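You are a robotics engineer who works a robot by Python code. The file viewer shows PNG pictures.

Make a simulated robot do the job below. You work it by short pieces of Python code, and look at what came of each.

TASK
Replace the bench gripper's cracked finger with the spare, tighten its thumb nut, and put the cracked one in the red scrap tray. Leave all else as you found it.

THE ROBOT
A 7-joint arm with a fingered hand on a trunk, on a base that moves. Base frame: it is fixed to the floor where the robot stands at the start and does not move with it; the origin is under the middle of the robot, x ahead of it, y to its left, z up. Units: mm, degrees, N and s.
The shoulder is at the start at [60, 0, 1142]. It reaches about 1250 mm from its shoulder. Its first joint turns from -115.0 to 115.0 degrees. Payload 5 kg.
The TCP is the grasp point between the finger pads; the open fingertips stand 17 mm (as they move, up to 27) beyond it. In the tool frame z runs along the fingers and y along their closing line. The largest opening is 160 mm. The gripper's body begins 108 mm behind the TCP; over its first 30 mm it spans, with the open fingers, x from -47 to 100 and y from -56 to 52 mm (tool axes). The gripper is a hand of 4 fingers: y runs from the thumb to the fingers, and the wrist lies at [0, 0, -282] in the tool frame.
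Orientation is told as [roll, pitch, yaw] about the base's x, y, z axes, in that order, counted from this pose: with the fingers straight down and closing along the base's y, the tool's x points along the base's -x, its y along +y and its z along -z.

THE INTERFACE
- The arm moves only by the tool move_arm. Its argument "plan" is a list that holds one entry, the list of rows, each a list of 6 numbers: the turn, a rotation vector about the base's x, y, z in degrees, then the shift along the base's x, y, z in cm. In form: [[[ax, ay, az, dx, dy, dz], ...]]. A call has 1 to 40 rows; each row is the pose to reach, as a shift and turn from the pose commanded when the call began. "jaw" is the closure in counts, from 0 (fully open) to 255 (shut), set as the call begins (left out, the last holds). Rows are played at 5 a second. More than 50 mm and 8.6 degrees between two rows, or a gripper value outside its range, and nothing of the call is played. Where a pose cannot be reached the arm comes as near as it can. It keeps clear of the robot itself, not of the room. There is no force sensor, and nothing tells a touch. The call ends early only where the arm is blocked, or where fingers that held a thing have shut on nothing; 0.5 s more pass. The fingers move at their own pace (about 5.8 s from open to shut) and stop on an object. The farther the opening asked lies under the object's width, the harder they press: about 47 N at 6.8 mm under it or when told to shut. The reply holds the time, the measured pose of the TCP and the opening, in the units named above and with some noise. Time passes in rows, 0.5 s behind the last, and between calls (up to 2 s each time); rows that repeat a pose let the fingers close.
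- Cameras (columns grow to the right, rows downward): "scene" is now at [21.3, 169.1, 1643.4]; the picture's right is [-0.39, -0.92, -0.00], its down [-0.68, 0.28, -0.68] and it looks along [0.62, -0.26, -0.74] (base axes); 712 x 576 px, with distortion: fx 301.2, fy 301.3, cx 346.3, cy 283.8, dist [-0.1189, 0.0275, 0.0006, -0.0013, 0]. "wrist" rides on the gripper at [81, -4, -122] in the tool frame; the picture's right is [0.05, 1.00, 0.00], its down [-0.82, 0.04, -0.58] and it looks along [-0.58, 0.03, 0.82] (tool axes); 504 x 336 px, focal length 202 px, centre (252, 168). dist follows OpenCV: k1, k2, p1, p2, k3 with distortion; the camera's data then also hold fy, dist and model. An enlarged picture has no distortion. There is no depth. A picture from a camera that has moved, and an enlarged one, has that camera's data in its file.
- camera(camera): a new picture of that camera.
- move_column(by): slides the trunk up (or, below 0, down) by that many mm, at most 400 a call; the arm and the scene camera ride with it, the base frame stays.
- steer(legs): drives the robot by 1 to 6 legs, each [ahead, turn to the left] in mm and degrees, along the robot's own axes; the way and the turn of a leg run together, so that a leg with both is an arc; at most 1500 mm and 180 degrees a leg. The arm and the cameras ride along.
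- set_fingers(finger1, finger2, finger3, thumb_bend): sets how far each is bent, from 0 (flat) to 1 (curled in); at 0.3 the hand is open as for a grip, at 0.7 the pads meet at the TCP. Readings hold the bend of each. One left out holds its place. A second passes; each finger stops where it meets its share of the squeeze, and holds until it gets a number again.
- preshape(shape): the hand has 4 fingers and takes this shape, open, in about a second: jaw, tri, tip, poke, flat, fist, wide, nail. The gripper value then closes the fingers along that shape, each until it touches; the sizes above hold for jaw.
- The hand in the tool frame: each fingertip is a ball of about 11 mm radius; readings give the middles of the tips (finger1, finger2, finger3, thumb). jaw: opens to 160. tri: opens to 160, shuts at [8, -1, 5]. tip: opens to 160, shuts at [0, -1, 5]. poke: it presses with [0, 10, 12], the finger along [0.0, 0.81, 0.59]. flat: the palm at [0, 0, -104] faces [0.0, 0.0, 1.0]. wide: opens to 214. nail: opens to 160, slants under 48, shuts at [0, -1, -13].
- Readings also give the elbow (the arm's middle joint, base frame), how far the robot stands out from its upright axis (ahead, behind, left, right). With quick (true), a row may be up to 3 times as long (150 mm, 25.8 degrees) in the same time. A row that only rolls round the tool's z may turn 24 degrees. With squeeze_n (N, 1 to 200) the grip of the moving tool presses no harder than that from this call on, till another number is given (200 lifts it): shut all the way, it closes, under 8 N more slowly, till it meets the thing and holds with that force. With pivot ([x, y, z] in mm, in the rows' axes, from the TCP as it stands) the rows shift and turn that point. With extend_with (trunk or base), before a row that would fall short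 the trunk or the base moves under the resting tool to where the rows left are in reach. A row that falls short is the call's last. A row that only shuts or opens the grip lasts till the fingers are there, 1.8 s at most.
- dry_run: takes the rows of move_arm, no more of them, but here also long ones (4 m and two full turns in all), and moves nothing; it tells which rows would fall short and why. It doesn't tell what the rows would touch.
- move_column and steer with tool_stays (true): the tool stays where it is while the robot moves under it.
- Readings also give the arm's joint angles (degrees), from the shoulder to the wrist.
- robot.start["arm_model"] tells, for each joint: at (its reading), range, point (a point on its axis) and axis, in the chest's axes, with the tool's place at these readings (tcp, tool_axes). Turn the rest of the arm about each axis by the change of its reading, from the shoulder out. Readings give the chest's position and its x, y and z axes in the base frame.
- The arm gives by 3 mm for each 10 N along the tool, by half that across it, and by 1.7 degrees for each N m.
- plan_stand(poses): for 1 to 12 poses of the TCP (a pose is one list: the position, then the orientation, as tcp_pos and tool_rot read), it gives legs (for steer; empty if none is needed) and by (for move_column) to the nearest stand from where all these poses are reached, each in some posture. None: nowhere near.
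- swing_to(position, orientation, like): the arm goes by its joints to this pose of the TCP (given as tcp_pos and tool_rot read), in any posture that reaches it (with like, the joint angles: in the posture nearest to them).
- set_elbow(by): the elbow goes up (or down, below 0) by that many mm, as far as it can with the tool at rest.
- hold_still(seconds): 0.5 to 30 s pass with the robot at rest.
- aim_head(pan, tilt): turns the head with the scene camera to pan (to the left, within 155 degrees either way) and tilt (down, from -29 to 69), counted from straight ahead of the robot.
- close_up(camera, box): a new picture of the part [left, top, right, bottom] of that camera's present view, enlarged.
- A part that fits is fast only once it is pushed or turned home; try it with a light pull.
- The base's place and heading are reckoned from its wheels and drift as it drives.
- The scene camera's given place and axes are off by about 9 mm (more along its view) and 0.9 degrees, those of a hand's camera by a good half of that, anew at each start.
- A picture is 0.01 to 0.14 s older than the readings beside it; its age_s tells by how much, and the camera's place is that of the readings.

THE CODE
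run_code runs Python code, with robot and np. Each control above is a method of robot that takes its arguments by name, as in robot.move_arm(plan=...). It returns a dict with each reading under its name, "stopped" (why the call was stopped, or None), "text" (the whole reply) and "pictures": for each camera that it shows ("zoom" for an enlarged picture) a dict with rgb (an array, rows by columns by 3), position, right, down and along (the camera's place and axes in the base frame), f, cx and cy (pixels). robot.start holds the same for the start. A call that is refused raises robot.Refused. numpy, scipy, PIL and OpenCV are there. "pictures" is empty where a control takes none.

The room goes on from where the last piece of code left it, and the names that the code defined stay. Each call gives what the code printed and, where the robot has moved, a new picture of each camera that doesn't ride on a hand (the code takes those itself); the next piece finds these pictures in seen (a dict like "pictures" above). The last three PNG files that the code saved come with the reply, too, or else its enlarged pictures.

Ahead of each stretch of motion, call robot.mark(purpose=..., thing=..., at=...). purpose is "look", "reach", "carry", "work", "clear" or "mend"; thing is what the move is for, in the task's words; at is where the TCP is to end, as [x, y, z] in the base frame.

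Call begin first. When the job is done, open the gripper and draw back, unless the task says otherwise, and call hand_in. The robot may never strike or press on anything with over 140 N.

Request:
begin()

```text
The code runs in /workdir/runs/start0.
t: 0.0
tcp_pos: [550.2, -470.3, 1079.7]
tool_rot: [0.0, 0.0, 0.1]
grip_width: 160.0
shape: jaw
bend: [0.3, 0.3, 0.3, 0.3]
fingertips: [[30.3, 90.0, 7.7], [0.1, 90.4, 6.5], [-30.1, 89.7, 6.8], [0.9, -91.8, 3.7]]
joint angles: [59.7, 28.2, 21.6, 95.0, -11.7, 59.0, -124.4]
elbow: [208.4, -227.8, 1562.0]
trunk travel left (down, up): [-497.0, 493.0]
robot x, y, heading: [-2.2, -0.8, -0.3]
stands out: [616.0, 310.0, 350.0, 577.0]
chest position: [-0.7, -2.3, 1141.8]
chest axes: [[1.0, 0.0, -0.0001], [0.0, 1.0, 0.0001], [0.0001, -0.0001, 1.0]]
head pan, tilt: [-22.7, 47.4]
at 0 s; pictures: scene
```

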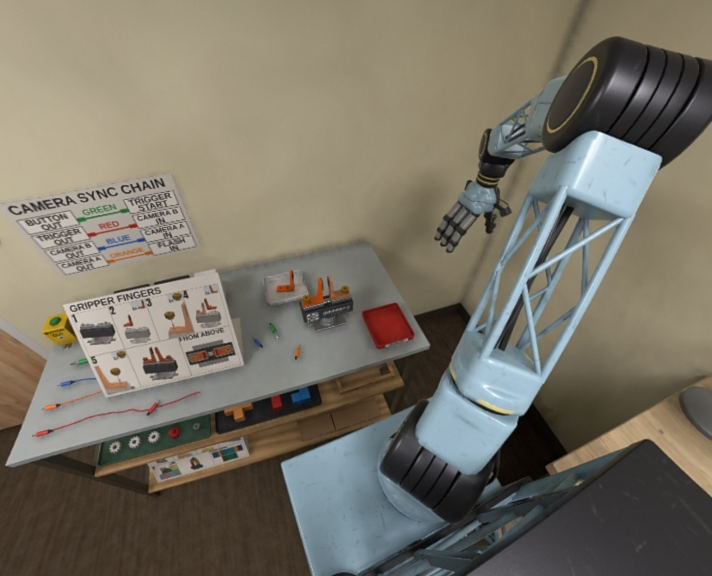

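```python
from PIL import Image
print(robot.start.keys())
print(robot.start['arm_model'])
def save(p,name):
    Image.fromarray(p['rgb']).save(name)
r=robot.close_up(camera='scene',box=[55,260,255,405]); z1=r['pictures']['zoom']; save(z1,'a.png'); print(r['text'])
r=robot.close_up(camera='scene',box=[255,255,365,345]); z2=r['pictures']['zoom']; save(z2,'b.png')
print({k:(v if k!='rgb' else v.shape) for k,v in z2.items()})
print({k:(v if k!='rgb' else v.shape) for k,v in robot.start['pictures']['scene'].items()})
```

```text
dict_keys(['stopped', 'text', 't', 'tcp_pos', 'tool_rot', 'grip_width', 'shape', 'bend', 'fingertips', 'joint angles', 'elbow', 'trunk travel left (down, up)', 'robot x, y, heading', 'stands out', 'chest position', 'chest axes', 'head pan, tilt', 'pictures', 'arm_model'])
{'at': [59.68, 28.24, 21.57, 94.97, -11.72, 59.02, -124.39], 'range': [[-112.0, 112.0], [-18.0, 155.0], [-147.0, 147.0], [2.0, 147.0], [-164.0, 164.0], [-115.0, 115.0], [-172.0, 172.0]], 'point': [[59.9, 0.1, -99.9], [59.9, 0.2, 0.1], [95.7, -61.0, 132.0], [210.7, -226.2, 420.9], [328.1, -317.2, 381.3], [549.8, -468.9, 220.0], [549.8, -469.0, 150.0]], 'axis': [[0.0001, -0.0001, -1.0], [0.8632, 0.5049, 0.0], [0.2388, -0.4083, 0.881], [0.6393, 0.7491, 0.1739], [0.7075, -0.4843, -0.5146], [0.5648, 0.8253, -0.0002], [0.0, -0.0003, -1.0]], 'slides': [False, False, False, False, False, False, False], 'tcp': [549.8, -469.0, -61.7], 'tool_axes': [[-1.0, 0.0, 0.0], [0.0, 1.0, -0.0003], [0.0, -0.0003, -1.0]]}
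3.05 times; it has an f, cx and cy of its own
{'position': array([  21.3,  169.1, 1643.4]), 'right': array([-3.851e-01, -9.229e-01, -1.000e-04]), 'down': array([-0.6791,  0.2835, -0.6771]), 'along': array([ 0.6249, -0.2607, -0.7359]), 'f': 1907.9, 'cx': 589.5, 'cy': 184.2, 'age_s': 0.041, 'rgb': (577, 712, 3)}
{'position': array([  21.3,  169.1, 1643.4]), 'right': array([-3.851e-01, -9.229e-01, -1.000e-04]), 'down': array([-0.6791,  0.2835, -0.6771]), 'along': array([ 0.6249, -0.2607, -0.7359]), 'f': 301.2, 'cx': 346.3, 'cy': 283.8, 'fy': 301.3, 'dist': array([-0.1189,  0.0275,  0.0006, -0.0013,  0.    ]), 'model': 'radial', 'age_s': 0.041, 'rgb': (576, 712, 3)}
at 0 s; pictures: a.png, b.png
```

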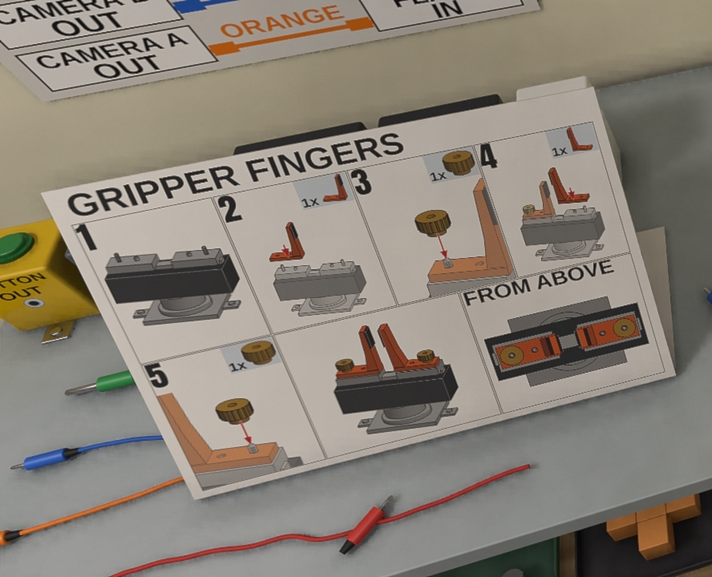

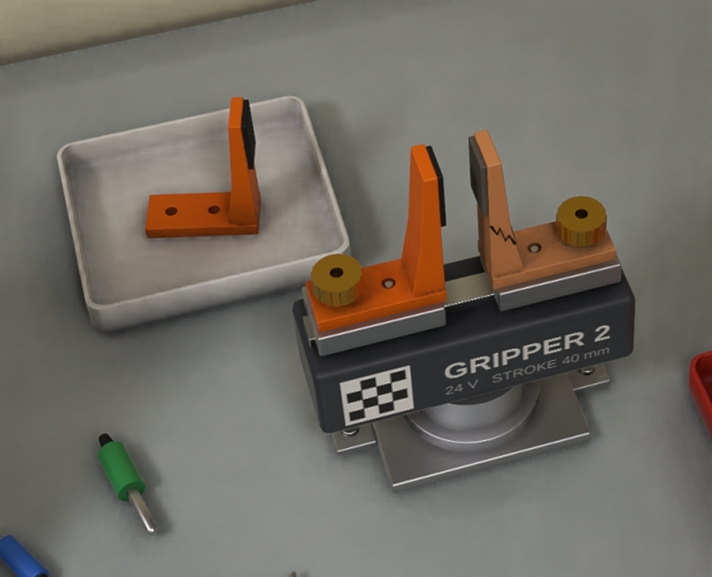

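```python
r=robot.close_up(camera='scene',box=[65,290,165,360]); save(r['pictures']['zoom'],'a.png')
r=robot.close_up(camera='scene',box=[140,315,245,390]); save(r['pictures']['zoom'],'b.png')
r=robot.close_up(camera='scene',box=[295,270,360,325]); z3=r['pictures']['zoom']; save(z3,'c.png'); print(r['text'])
```

```text
10.45 times; it has an f, cx and cy of its own
at 0 s; pictures: a.png, b.png, c.png
```

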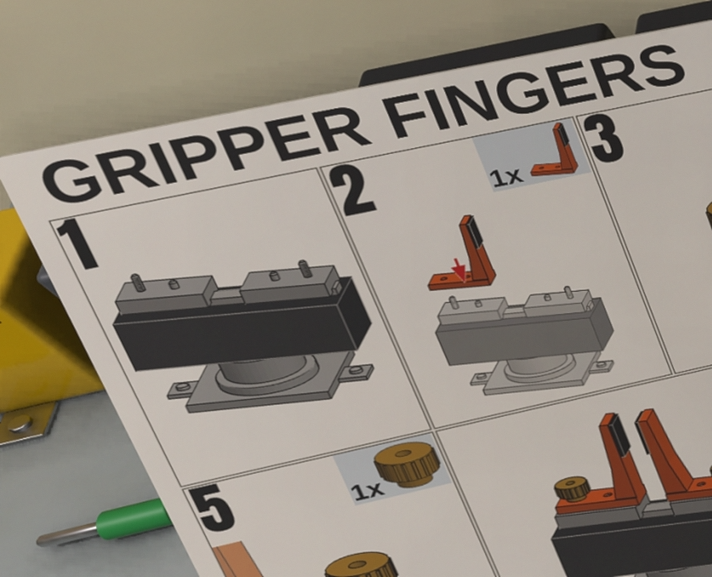

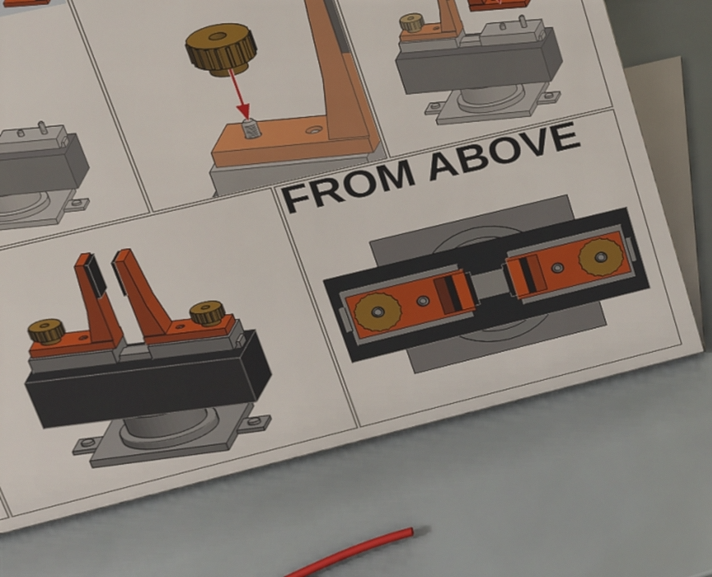

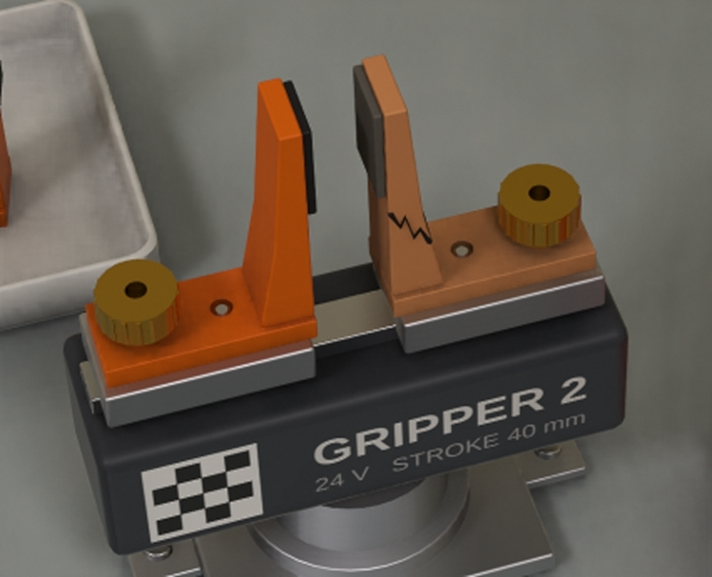

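```python
r=robot.camera(camera='wrist'); w0=r['pictures']['wrist']; save(w0,'a.png'); print(r['text'])
print({k:(v if k!='rgb' else v.shape) for k,v in w0.items()})
s0=robot.start['pictures']['scene']
```

```text
taken
{'position': array([ 469.7, -473.3, 1202. ]), 'right': array([-0.0529,  0.9986,  0.0011]), 'down': array([0.8156, 0.0425, 0.577 ]), 'along': array([ 0.5762,  0.0314, -0.8167]), 'f': 202.0, 'cx': 252.0, 'cy': 168.0, 'age_s': 0.046, 'rgb': (336, 504, 3)}
at 0 s; pictures: a.png
```

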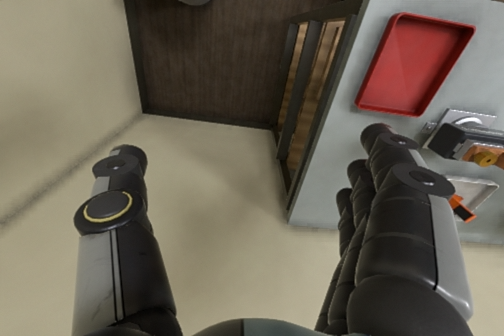

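```python
import cv2
def ray(p,u,v):
    if 'dist' in p and p.get('dist') is not None:
        K=np.array([[p['f'],0,p['cx']],[0,p.get('fy',p['f']),p['cy']],[0,0,1]])
        x,y=cv2.undistortPointsIter(np.array([[[u,v]]],float),K,np.array(p['dist']),None,None,(3,100,1e-9))[0,0]
    else:
        x=(u-p['cx'])/p['f']; y=(v-p['cy'])/p['f']
    d=x*np.array(p['right'])+y*np.array(p['down'])+np.array(p['along'])
    return np.array(p['position'],float), d/np.linalg.norm(d)
def atz(p,u,v,z):
    o,d=ray(p,u,v); return o+d*(z-o[2])/d[2]
def tri(obs):
    A=np.zeros((3,3));b=np.zeros(3);R=[]
    for p,u,v in obs:
        o,d=ray(p,u,v);M=np.eye(3)-np.outer(d,d);A+=M;b+=M@o;R.append((o,M))
    X=np.linalg.solve(A,b)
    return X,[round(float(np.linalg.norm(M@(X-o))),1) for o,M in R]
def proj(p,X):
    d=np.array(X,float)-p['position']
    x=d@p['right']/(d@p['along']);y=d@p['down']/(d@p['along'])
    if 'dist' in p and p.get('dist') is not None:
        k1,k2,p1,p2,k3=p['dist'];r2=x*x+y*y;s=1+k1*r2+k2*r2*r2
        x,y=x*s+2*p1*x*y+p2*(r2+2*x*x),y*s+p1*(r2+2*y*y)+2*p2*x*y
    return np.array([p['cx']+p['f']*x,p['cy']+p.get('fy',p['f'])*y]).T
def zoom(cam,box,name):
    r=robot.close_up(camera=cam,box=[int(round(b)) for b in box]); p=r['pictures']['zoom']; save(p,name); return p
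np.set_printoptions(precision=1,suppress=True)
wz1=zoom('wrist',[336,0,504,130],'a.png')
wz2=zoom('wrist',[384,100,504,240],'b.png')
sz4=zoom('scene',[335,230,445,360],'c.png')
print(wz1['rgb'].shape,wz2['rgb'].shape,sz4['rgb'].shape)
```

```text
(336, 504, 3) (336, 504, 3) (577, 712, 3)
at 0 s; pictures: a.png, b.png, c.png
```

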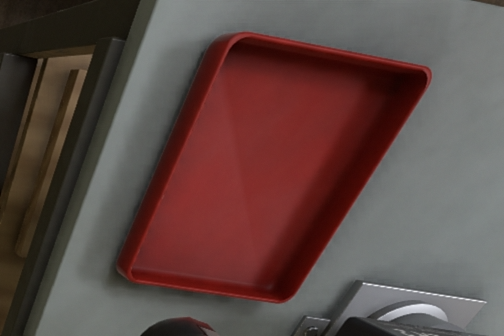

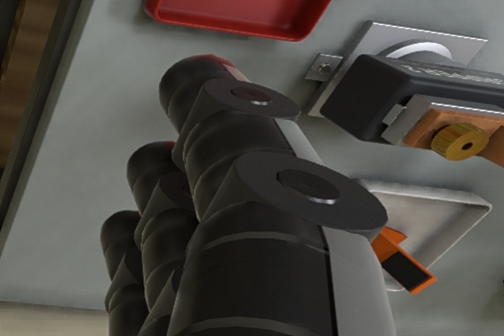

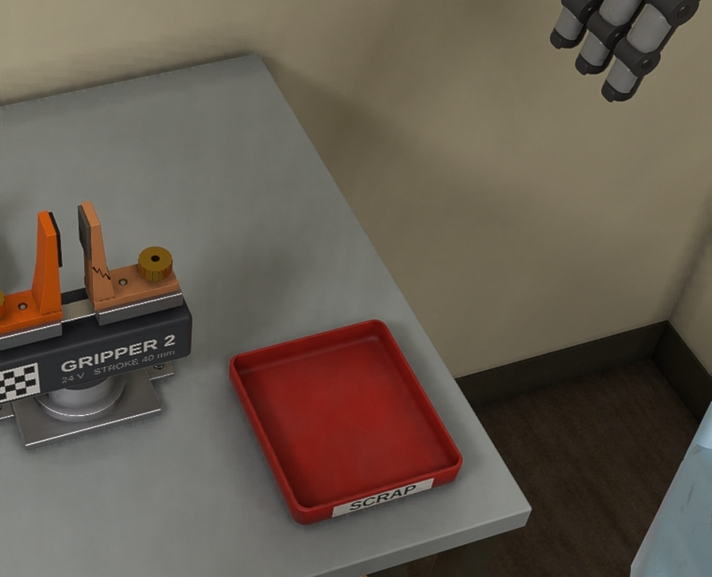

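```python
print('tray near right',tri([(wz1,238,33),(sz4,461,462)]))
print('tray near left',tri([(wz1,430,69),(sz4,298,513)]))
print('tray far left',tri([(wz1,286,300),(sz4,231,358)]))
print('tray far right',tri([(wz1,129,277),(sz4,380,321)]))
print('nut top',tri([(wz2,467,146),(z3,539,193)]))
print('plate near right',tri([(wz2,372,22),(z2,590,433)]))
print('plate near left',tri([(wz2,488,39),(z2,392,486)]))
print('screw',tri([(wz2,325,68),(z2,588,370)]))
print('table far corner',tri([(w0,287,224),(sz4,258,54)]))
print('white far left',tri([(wz2,491,203),(z2,60,150)]))
print('spare top',tri([(wz2,425,285),(z2,238,112)]))
```

```text
tray near right (array([ 438.4, -245.2,  807.8]), [3.8, 3.8])
tray near left (array([ 448.9, -114.6,  803.7]), [4.1, 4.1])
tray far left (array([ 596.6, -128.6,  806.7]), [5.3, 5.3])
tray far right (array([ 585. , -257.4,  805.9]), [5.8, 5.8])
nut top (array([626. , -75.6, 920.6]), [6.2, 6.2])
plate near right (array([583.7, -62.1, 790.2]), [6.3, 6.3])
plate near left (array([592.8,  48.2, 790.5]), [6.4, 6.4])
screw (array([626.2, -78.2, 788.8]), [7.6, 7.6])
table far corner (array([ 970.3, -334.5,  776.4]), [8.7, 8.7])
white far left (array([784. , 154.4, 847.9]), [38.6, 38.6])
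spare top (array([807.1,  59.2, 879.8]), [7.1, 7.1])
at 0 s; pictures: none, as the robot has not moved
```

```python
hz=zoom('scene',[415,155,535,265],'a.png')
sp=zoom('scene',[260,262,315,312],'b.png')
for n,(u,v),z in [('nutR',(539,193),921),('nutL',(135,290),921),('nutR l',(498,192),921),('nutR r',(580,192),921),('pinR',(461,249),903),('pinL',(222,308),903),
  ('footR near r',(597,251),903),('footR near l',(394,293),903),('footL near l',(106,364),903),('footL near r',(316,320),903),('footL far l',(86,305),903)]:
    print(n,atz(z3,u,v,z))
for z in (960,970,980,990):
    print(z,atz(z3,387,116,z),atz(z3,408,112,z),atz(z3,363,59,z),atz(z3,301,134,z))
```

```text
nutR [617.8 -74.8 921. ]
nutL [628.4  51.5 921. ]
nutR l [623.  -63.4 921. ]
nutR r [613.3 -86.6 921. ]
pinR [620.5 -49.7 903. ]
pinL [626.5  26.3 903. ]
footR near r [603.5 -88.3 903. ]
footR near l [611.8 -24.3 903. ]
footL near l [619.1  65.4 903. ]
footL near r [611.    1.4 903. ]
footL far l [643.6  64.2 903. ]
960 [631.3 -31.7 960. ] [630.5 -38.  960. ] [656.3 -33.3 960. ] [634.3  -5.6 960. ]
970 [622.4 -28.7 970. ] [621.6 -35.  970. ] [647.  -30.3 970. ] [625.3  -3.1 970. ]
980 [613.5 -25.8 980. ] [612.6 -32.  980. ] [637.7 -27.4 980. ] [616.4  -0.5 980. ]
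990 [604.6 -22.9 990. ] [603.7 -28.9 990. ] [628.4 -24.4 990. ] [607.4   2.  990. ]
at 0 s; pictures: a.png, b.png
```

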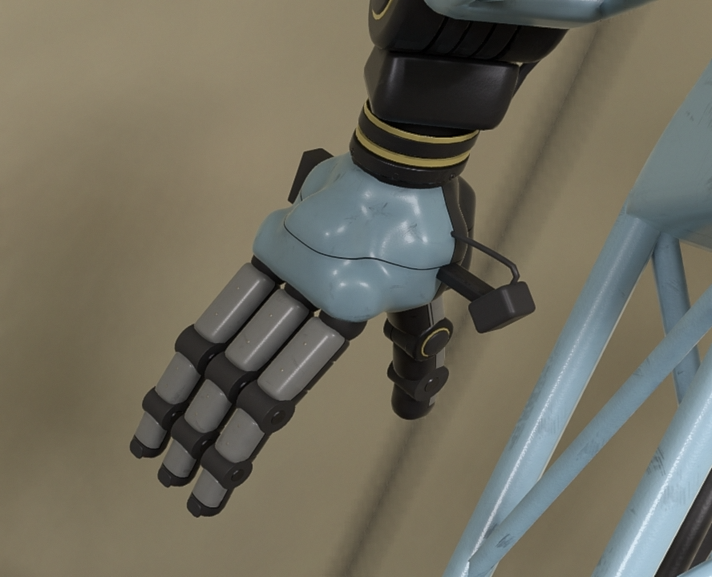

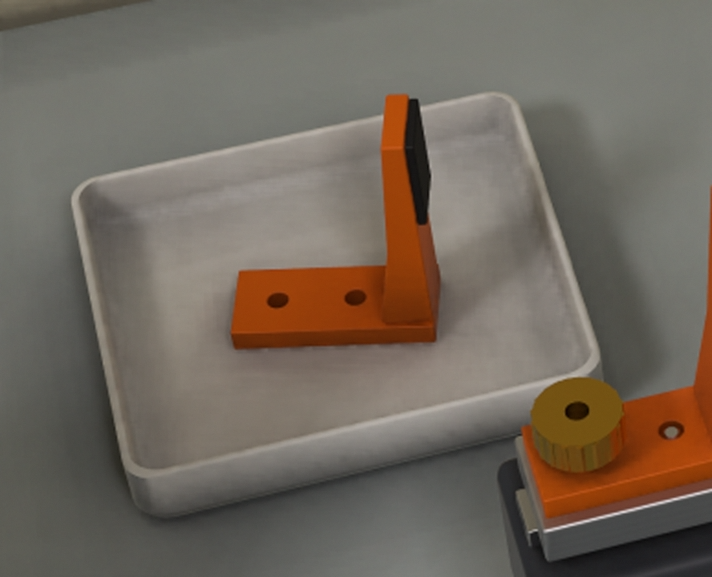

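```python
from scipy.spatial.transform import Rotation as Rot
np.set_printoptions(precision=2,suppress=True)
for i in range(3):
    r=robot.camera(camera='wrist'); p=r['pictures']['wrist']; print(list(r.keys()),p['position'],p['right']*100,p['along']*100)
cmd=np.array([550.,-470.,1080.,0.])
def rows_to(wps,step=30,astep=8.0,ease=True,start=None):
    from scipy.interpolate import PchipInterpolator
    s=cmd if start is None else np.array(start,float)
    P=np.array([s]+[list(w) for w in wps],float)
    d=np.diff(P,axis=0); L=np.maximum(np.linalg.norm(d[:,:3],axis=1)/step,np.abs(d[:,3])/astep); L=np.maximum(L,1e-3)
    T=np.r_[0,np.cumsum(L)]
    f=PchipInterpolator(T,P,axis=0)
    n=max(1,int(np.ceil(T[-1])))
    while True:
        u=np.arange(1,n+1)/n
        if ease: u=0.6*u+0.4*(3*u*u-2*u**3)
        Q=f(u*T[-1]); D=np.diff(np.vstack([s,Q]),axis=0)
        if np.linalg.norm(D[:,:3],axis=1).max()<=min(49,step*1.3) and np.abs(D[:,3]).max()<=max(8.5,astep): break
        n+=1
    return Q
def plan_of(Q):
    return [[[0.,0.,float(q[3]-cmd[3])]+[float(x) for x in (q[:3]-cmd[:3])/10] for q in Q]]
for seq in ([[622,-76,1020,-95],[622,-76,922,-140],[622,-76,922,-50]],
            [[622,-76,1020,0],[626,-30,1020,60],[626,-30,965,85]],
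            [[622,-76,1020,0],[800,60,1020,-113],[800,60,860,-113]],
            [[622,-76,1020,0],[622,-76,922,40],[622,-76,922,130]]):
    print(robot.dry_run(plan=plan_of(np.array(seq,float)))['text'])
```

```text
['stopped', 'text', 'taken', 'pictures'] [ 469.7 -473.3 1202. ] [-5.29 99.86  0.11] [ 57.62   3.14 -81.67]
['stopped', 'text', 'taken', 'pictures'] [ 469.7 -473.3 1202. ] [-5.29 99.86  0.11] [ 57.62   3.14 -81.67]
['stopped', 'text', 'taken', 'pictures'] [ 469.7 -473.3 1202. ] [-5.29 99.86  0.11] [ 57.62   3.14 -81.67]
every row is in reach
fingertips at the last pose, as now bent (base frame): [[672.0, 6.0, 915.0], [691.0, -17.0, 915.0], [710.0, -40.0, 915.0], [551.0, -134.0, 918.0]]
every row is in reach
fingertips at the last pose, as now bent (base frame): [[534.0, -51.0, 958.0], [536.0, -21.0, 958.0], [539.0, 9.0, 958.0], [718.0, -37.0, 961.0]]
every row is in reach
fingertips at the last pose, as now bent (base frame): [[894.0, 53.0, 853.0], [883.0, 26.0, 853.0], [871.0, -2.0, 853.0], [715.0, 97.0, 856.0]]
every row is in reach
fingertips at the last pose, as now bent (base frame): [[572.0, -156.0, 915.0], [553.0, -133.0, 915.0], [534.0, -110.0, 915.0], [692.0, -16.0, 918.0]]
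at 0 s; pictures: scene
```

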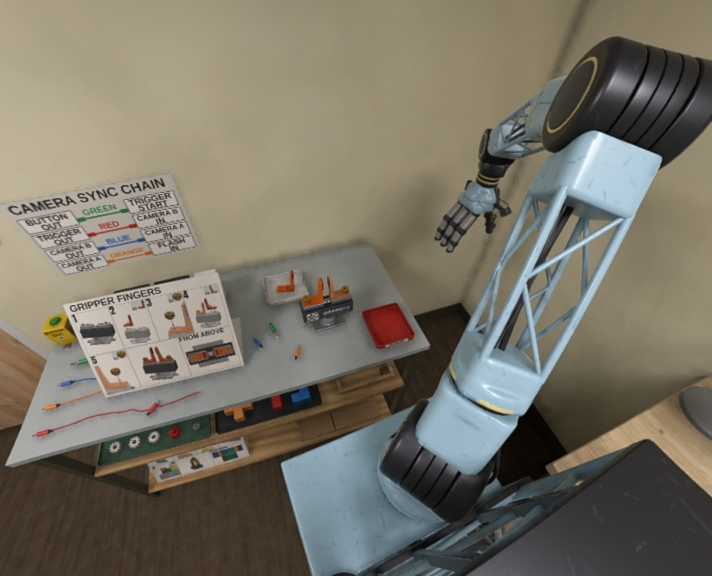

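```python
LOG=[]
def show(r):
    print('stopped',r['stopped'],'| t',r['t'],'tcp',r['tcp_pos'],'rot',r['tool_rot'],'w',r['grip_width'],'\n tips',r['fingertips'],'bend',r['bend'],'\n q',r['joint angles'],'elbow',r['elbow'],'chest',r['chest position'])
def play(Q,quiet=False,**kw):
    global cmd,last
    Q=np.array(Q,float)
    r=robot.move_arm(plan=plan_of(Q),**kw)
    cmd=Q[-1].copy(); last=r; LOG.append((cmd.copy(),r))
    if not quiet or r['stopped']: show(r)
    if r['stopped']: print(r['text'])
    return r
def jaw_for(w): return int(round(255*(1-w/160)))
robot.mark(purpose='reach',thing='thumb nut of the cracked finger',at=[622,-76,921])
r=robot.preshape(shape='tip'); show(r)
Q=rows_to([[605,-110,1060,-10]],step=25); print(len(Q))
r=play(Q,jaw=jaw_for(60))
print(r['text'], r['pictures'].keys())
w1=robot.camera(camera='wrist')['pictures']['wrist']; save(w1,'a.png')
print({k:(v if k!='rgb' else v.shape) for k,v in w1.items()})
```

```text
stopped None | t 0.9 tcp [550.2, -470.3, 1079.7] rot [0.0, 0.0, 0.1] w 160.0 
 tips [[30.3, 123.4, -13.7], [0.1, 90.4, 6.5], [-30.1, 124.5, -13.6], [-0.3, -92.9, 4.6]] bend [0.02, 0.3, 0.02, 0.25] 
 q [59.7, 28.2, 21.6, 95.0, -11.7, 59.0, -124.4] elbow [208.4, -227.8, 1562.0] chest [-0.7, -2.3, 1141.8]
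15
stopped None | t 4.3 tcp [605.1, -109.5, 1059.2] rot [-0.2, -0.1, -9.8] w 59.3 
 tips [[29.7, 125.4, -15.0], [-0.4, 40.1, 6.0], [-29.8, 124.5, -15.0], [0.0, -42.4, 3.0]] bend [0.01, 0.55, 0.01, 0.55] 
 q [33.3, 17.5, 25.8, 114.9, -10.2, 49.7, -82.0] elbow [229.6, -87.7, 1607.2] chest [-0.8, -1.9, 1141.8]
t: 4.3
tcp_pos: [605.1, -109.5, 1059.2]
tool_rot: [-0.2, -0.1, -9.8]
grip_width: 59.3
shape: tip
bend: [0.01, 0.55, 0.01, 0.55]
fingertips: [[29.7, 125.4, -15.0], [-0.4, 40.1, 6.0], [-29.8, 124.5, -15.0], [0.0, -42.4, 3.0]]
joint angles: [33.3, 17.5, 25.8, 114.9, -10.2, 49.7, -82.0]
elbow: [229.6, -87.7, 1607.2]
joints allow a turn about the tool's z of: [270.0, -140.0]
trunk travel left (down, up): [-497.0, 493.0]
robot x, y, heading: [-2.2, -0.8, -0.3]
stands out: [670.0, 310.0, 350.0, 350.0]
chest position: [-0.8, -1.9, 1141.8]
chest axes: [[1.0, 0.0, 0.0001], [0.0, 1.0, -0.0002], [-0.0001, 0.0002, 1.0]]
head pan, tilt: [-22.7, 47.4] dict_keys([])
{'position': array([ 526.2,  -99.3, 1180.3]), 'right': array([ 0.12,  0.99, -0.  ]), 'down': array([ 0.81, -0.1 ,  0.58]), 'along': array([ 0.57, -0.07, -0.81]), 'f': 202.0, 'cx': 252.0, 'cy': 168.0, 'age_s': 0.032, 'rgb': (336, 504, 3)}
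at 4 s; pictures: scene, a.png
```

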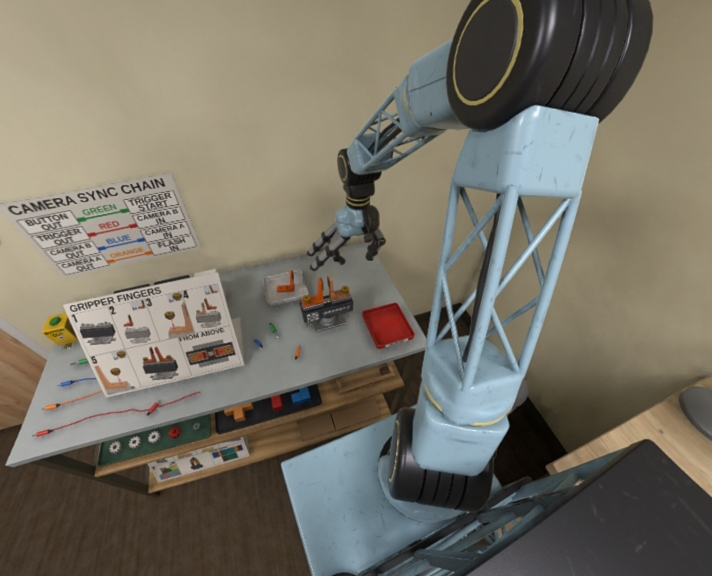

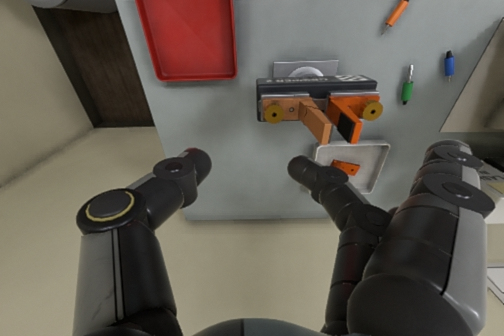

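```python
def zoom2(cam,box,name,k=2):
    r=robot.close_up(camera=cam,box=[int(round(b)) for b in box]); p=r['pictures']['zoom']
    im=Image.fromarray(p['rgb']); im=im.resize((im.width*k,im.height*k),Image.BICUBIC); im.save(name)
    q=dict(p); q['rgb']=np.array(im); q['f']=p['f']*k; q['cx']=p['cx']*k; q['cy']=p['cy']*k; q['cam']=cam; q['read']=last; q['cmd']=cmd.copy()
    print(name,r['text'],p['f'],p['cx'],p['cy'])
    return q
A1=zoom2('wrist',[250,85,340,147],'a.png')
A2=zoom2('wrist',[310,85,400,147],'b.png')
A3=zoom2('wrist',[305,135,395,197],'c.png')
```

```text
a.png 5.42 times; it has an f, cx and cy of its own 1094.5 19.0 449.8
b.png 5.42 times; it has an f, cx and cy of its own 1094.5 -306.2 449.8
c.png 5.42 times; it has an f, cx and cy of its own 1094.5 -279.1 178.8
at 4 s; pictures: a.png, b.png, c.png
```

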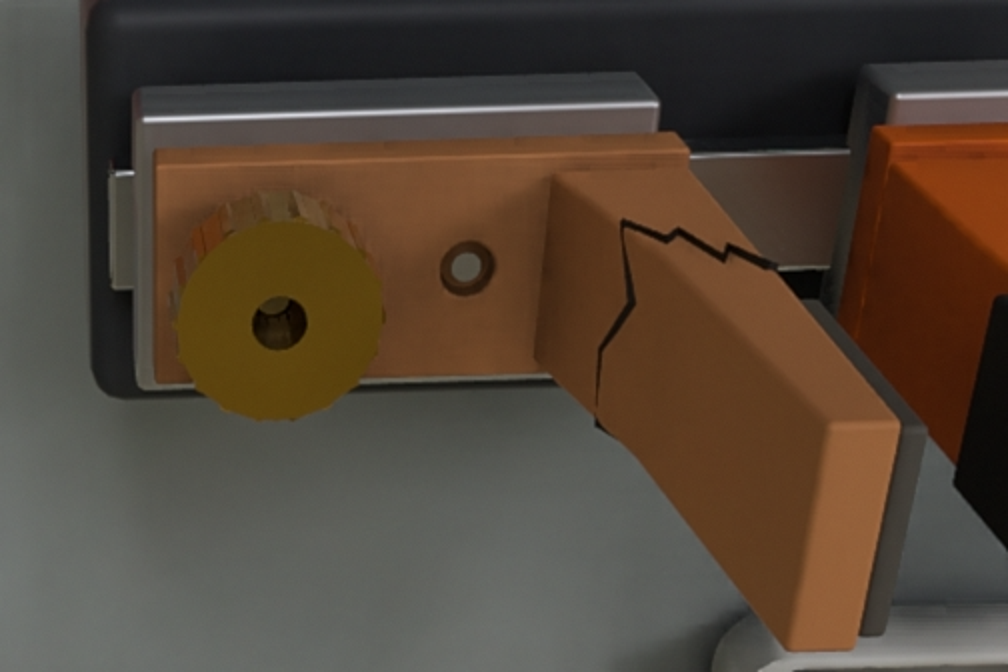

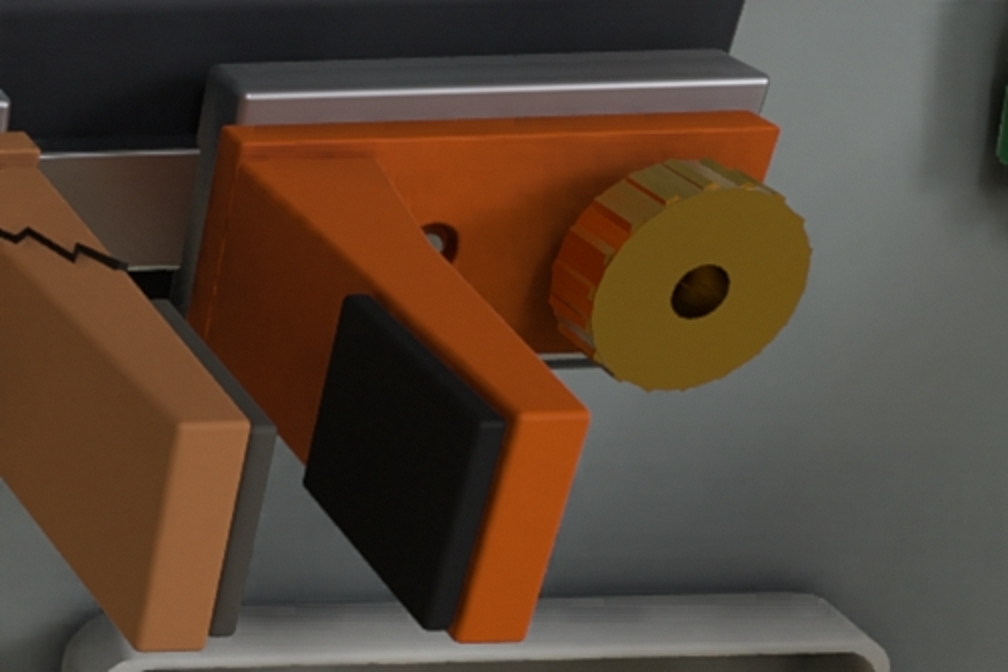

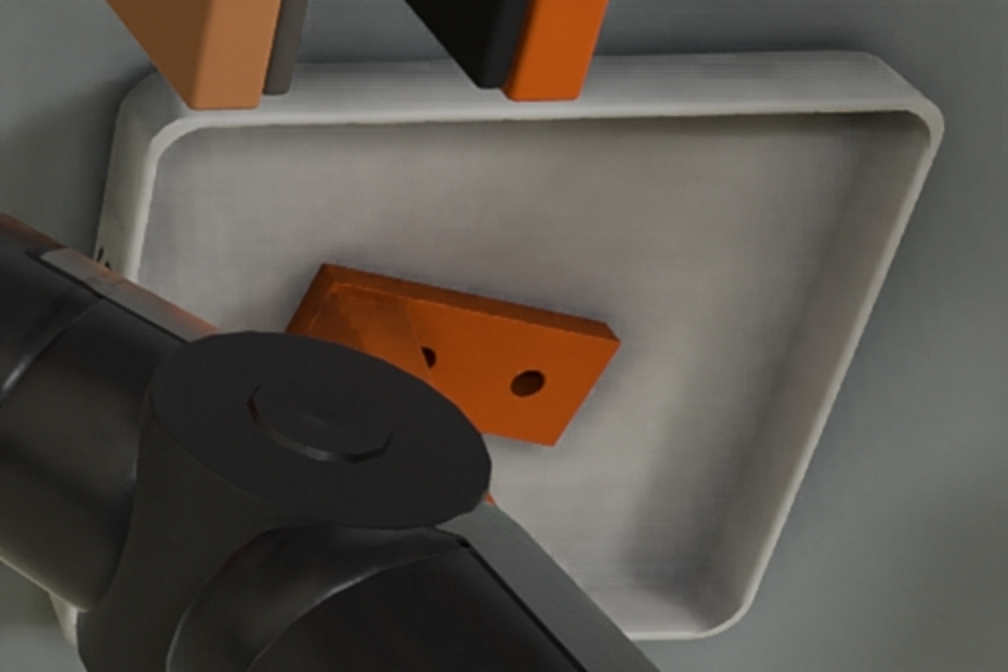

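```python
H1=zoom('scene',[295,195,400,280],'d.png')
A4=zoom2('wrist',[255,50,385,130],'e.png')
```

```text
e.png 3.88 times; it has an f, cx and cy of its own 783.0 -11.6 470.4
at 4 s; pictures: d.png, e.png
```

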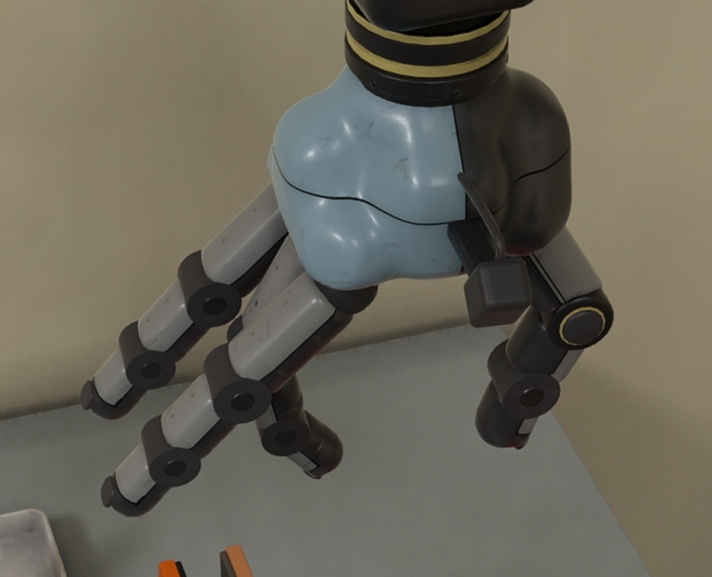

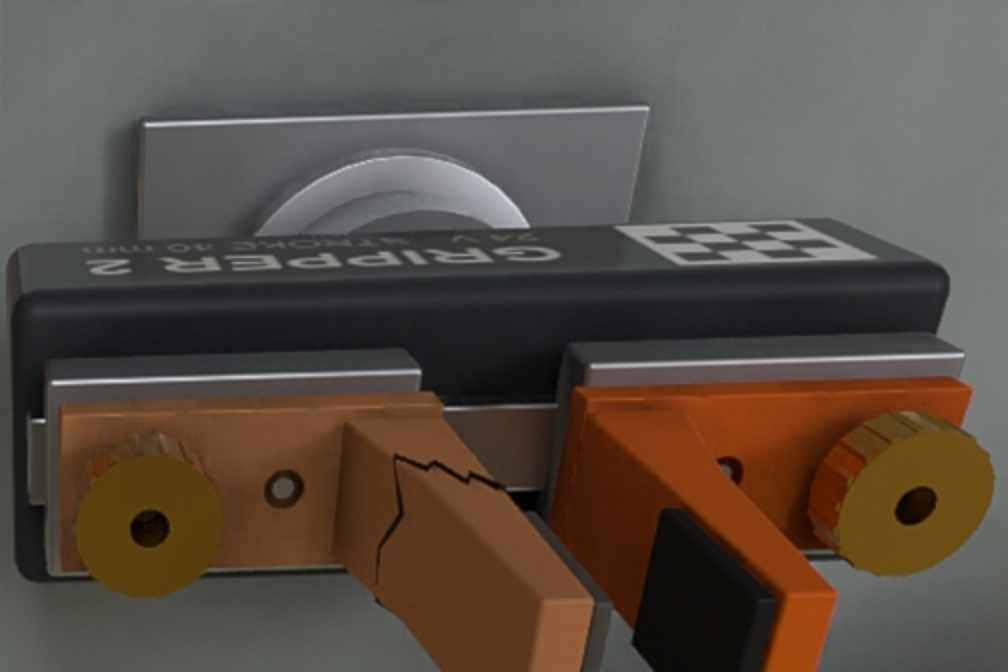

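```python
print('nutR',tri([(A1,279.5,322.5),(wz2,467,146)]),tri([(A1,279.5,322.5),(z3,539,193)]))
print('nutL',tri([(A2,700,291),(z3,135,290)]))
print('pinR',tri([(A1,468,268),(z3,461,249)]))
print('top near back',tri([(A1,830,423),(z3,408,112)]))
print('top near front',tri([(A1,900,422),(z3,386,116)]))
print('plate nr',tri([(A4,141,120),(wz2,372,22)]),tri([(A4,141,120),(z2,590,433)]))
print('plate nl',tri([(A4,649,105),(wz2,488,39)]))
print('spare hole',tri([(A3,528,383),(sp,277,300)]))
def toolR(r): return Rot.from_euler('xyz',r['tool_rot'],degrees=True).as_matrix()@np.diag([-1.,1,-1])
def camR(p): return np.array([p['right'],p['down'],p['along']]).T
for p,r in ((w0,robot.start),(w1,last)):
    R=toolR(r); print(R.T@(p['position']-r['tcp_pos']), Rot.from_matrix(R.T@camR(p)).as_rotvec(degrees=True))
```

```text
nutR (array([625.41, -83.35, 929.77]), [2.1, 2.1]) (array([634.1 , -81.39, 901.38]), [0.1, 0.1])
nutL (array([640.33,  50.58, 910.35]), [2.5, 2.5])
pinR (array([635.29, -54.59, 885.37]), [0.6, 0.6])
top near back (array([621.16, -33.21, 973.41]), [2.3, 2.3])
top near front (array([621.5 , -26.54, 974.16]), [2.3, 2.3])
plate nr (array([583.33, -72.02, 804.56]), [2.3, 2.3]) (array([586.35, -68.31, 773.58]), [1.3, 1.3])
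plate nl (array([592.96,  35.78, 804.5 ]), [1.7, 1.7])
spare hole (array([840.83, 106.71, 777.38]), [4.7, 4.7])
[  80.51   -2.86 -122.3 ] [-28.16 -26.66  84.1 ]
[  79.27   -3.8  -121.23] [-28.18 -26.77  84.14]
at 4 s; pictures: none, as the robot has not moved
```

```python
Q=rows_to([[628,-80,1025,-60]],step=25); print(len(Q))
r=play(Q,jaw=jaw_for(50))
w2=robot.camera(camera='wrist')['pictures']['wrist']; save(w2,'a.png')
def box_at(p,X,w=84):
    u,v=proj(p,X); h=w*2/3
    u=min(max(u,w/2),504-w/2); v=min(max(v,h/2),336-h/2)
    return [u-w/2,v-h/2,u+w/2,v+h/2]
B1=zoom2('wrist',box_at(w2,[632,-68,908],96),'b.png')
B2=zoom2('wrist',box_at(w2,[634,-20,955],150),'c.png')
```

```text
8
stopped None | t 6.5 tcp [628.6, -79.9, 1024.6] rot [0.1, 0.0, -60.0] w 49.4 
 tips [[29.7, 125.4, -15.0], [0.5, 34.9, 6.1], [-29.8, 124.5, -15.0], [-0.1, -37.3, 4.0]] bend [0.01, 0.58, 0.01, 0.58] 
 q [20.8, 20.7, 15.4, 114.0, -7.4, 46.2, -31.2] elbow [265.3, -67.7, 1594.2] chest [-0.9, -2.2, 1141.8]
b.png 5.25 times; it has an f, cx and cy of its own 1060.3 215.2 514.5
c.png 3.36 times; it has an f, cx and cy of its own 678.6 114.2 483.8
at 6 s; pictures: scene, a.png, b.png, c.png
```

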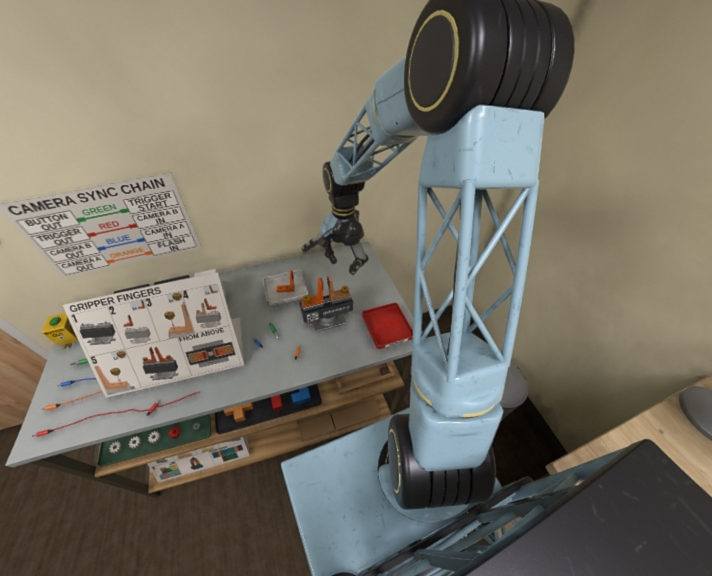

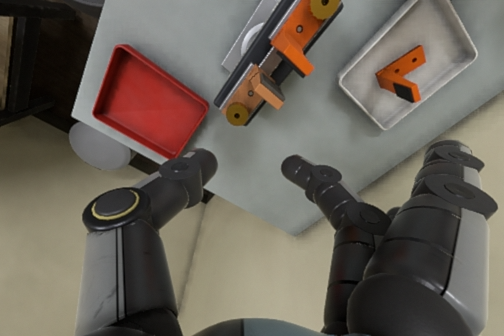

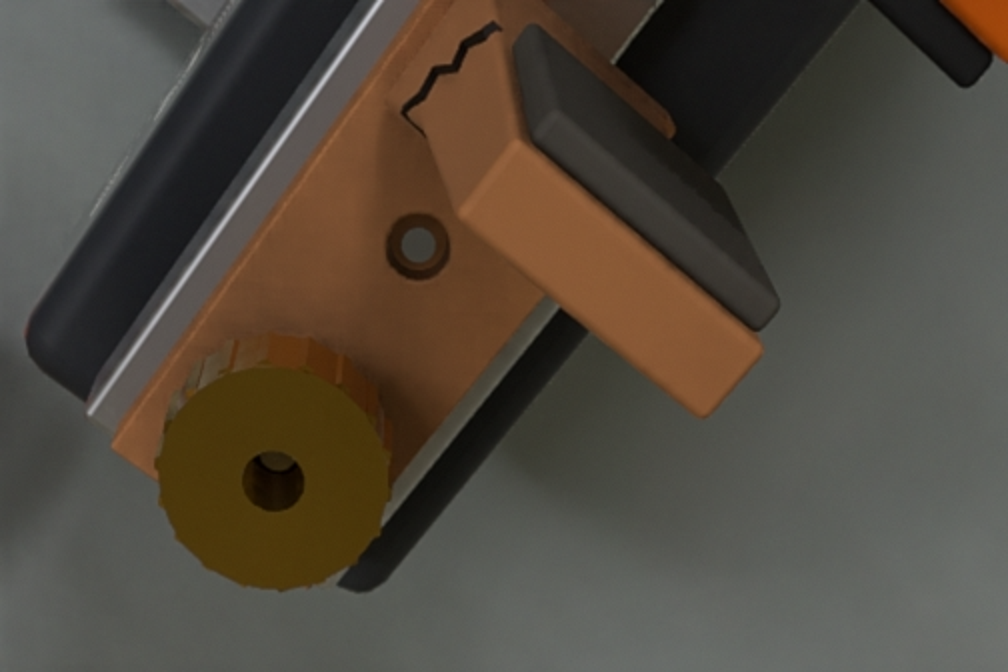

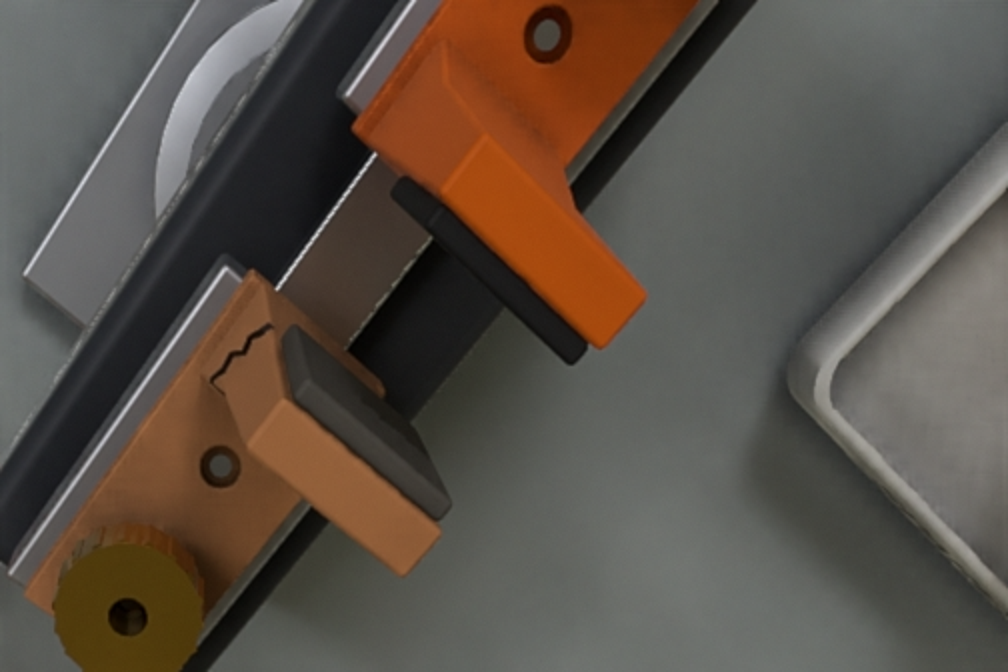

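```python
B3=zoom2('wrist',[352,40,448,106],'a.png')
B4=zoom2('wrist',[60,40,240,165],'b.png')
print('nutR',tri([(A1,279.5,322.5),(B1,273.5,481)]))
print('pinR',tri([(A1,468,268),(B1,418.5,246.5)]))
print('top near back',tri([(A1,830,423),(B1,458,212)]))
print('top near front',tri([(A1,900,422),(B1,518,138)]))
print('top far back',tri([(A1,786,652),(B1,706,420)]))
print('top far front',tri([(A1,855,651),(B1,765,350)]))
print('plate nr',tri([(A4,141,120),(B2,24,274)]))
```

```text
a.png 5.09 times; it has an f, cx and cy of its own 1028.2 -501.5 651.6
b.png 2.69 times; it has an f, cx and cy of its own 542.9 526.2 344.1
nutR (array([614.84, -83.34, 946.7 ]), [1.9, 1.9])
pinR (array([616.86, -60.3 , 931.41]), [2.0, 2.0])
top near back (array([ 607.61,  -40.64, 1003.13]), [1.9, 1.9])
top near front (array([ 608.29,  -34.7 , 1003.12]), [1.8, 1.8])
top far back (array([ 629.77,  -42.84, 1003.04]), [1.9, 1.9])
top far front (array([ 630.09,  -36.72, 1003.52]), [1.9, 1.9])
plate nr (array([575.27, -72.55, 832.07]), [2.1, 2.1])
at 6 s; pictures: a.png, b.png
```

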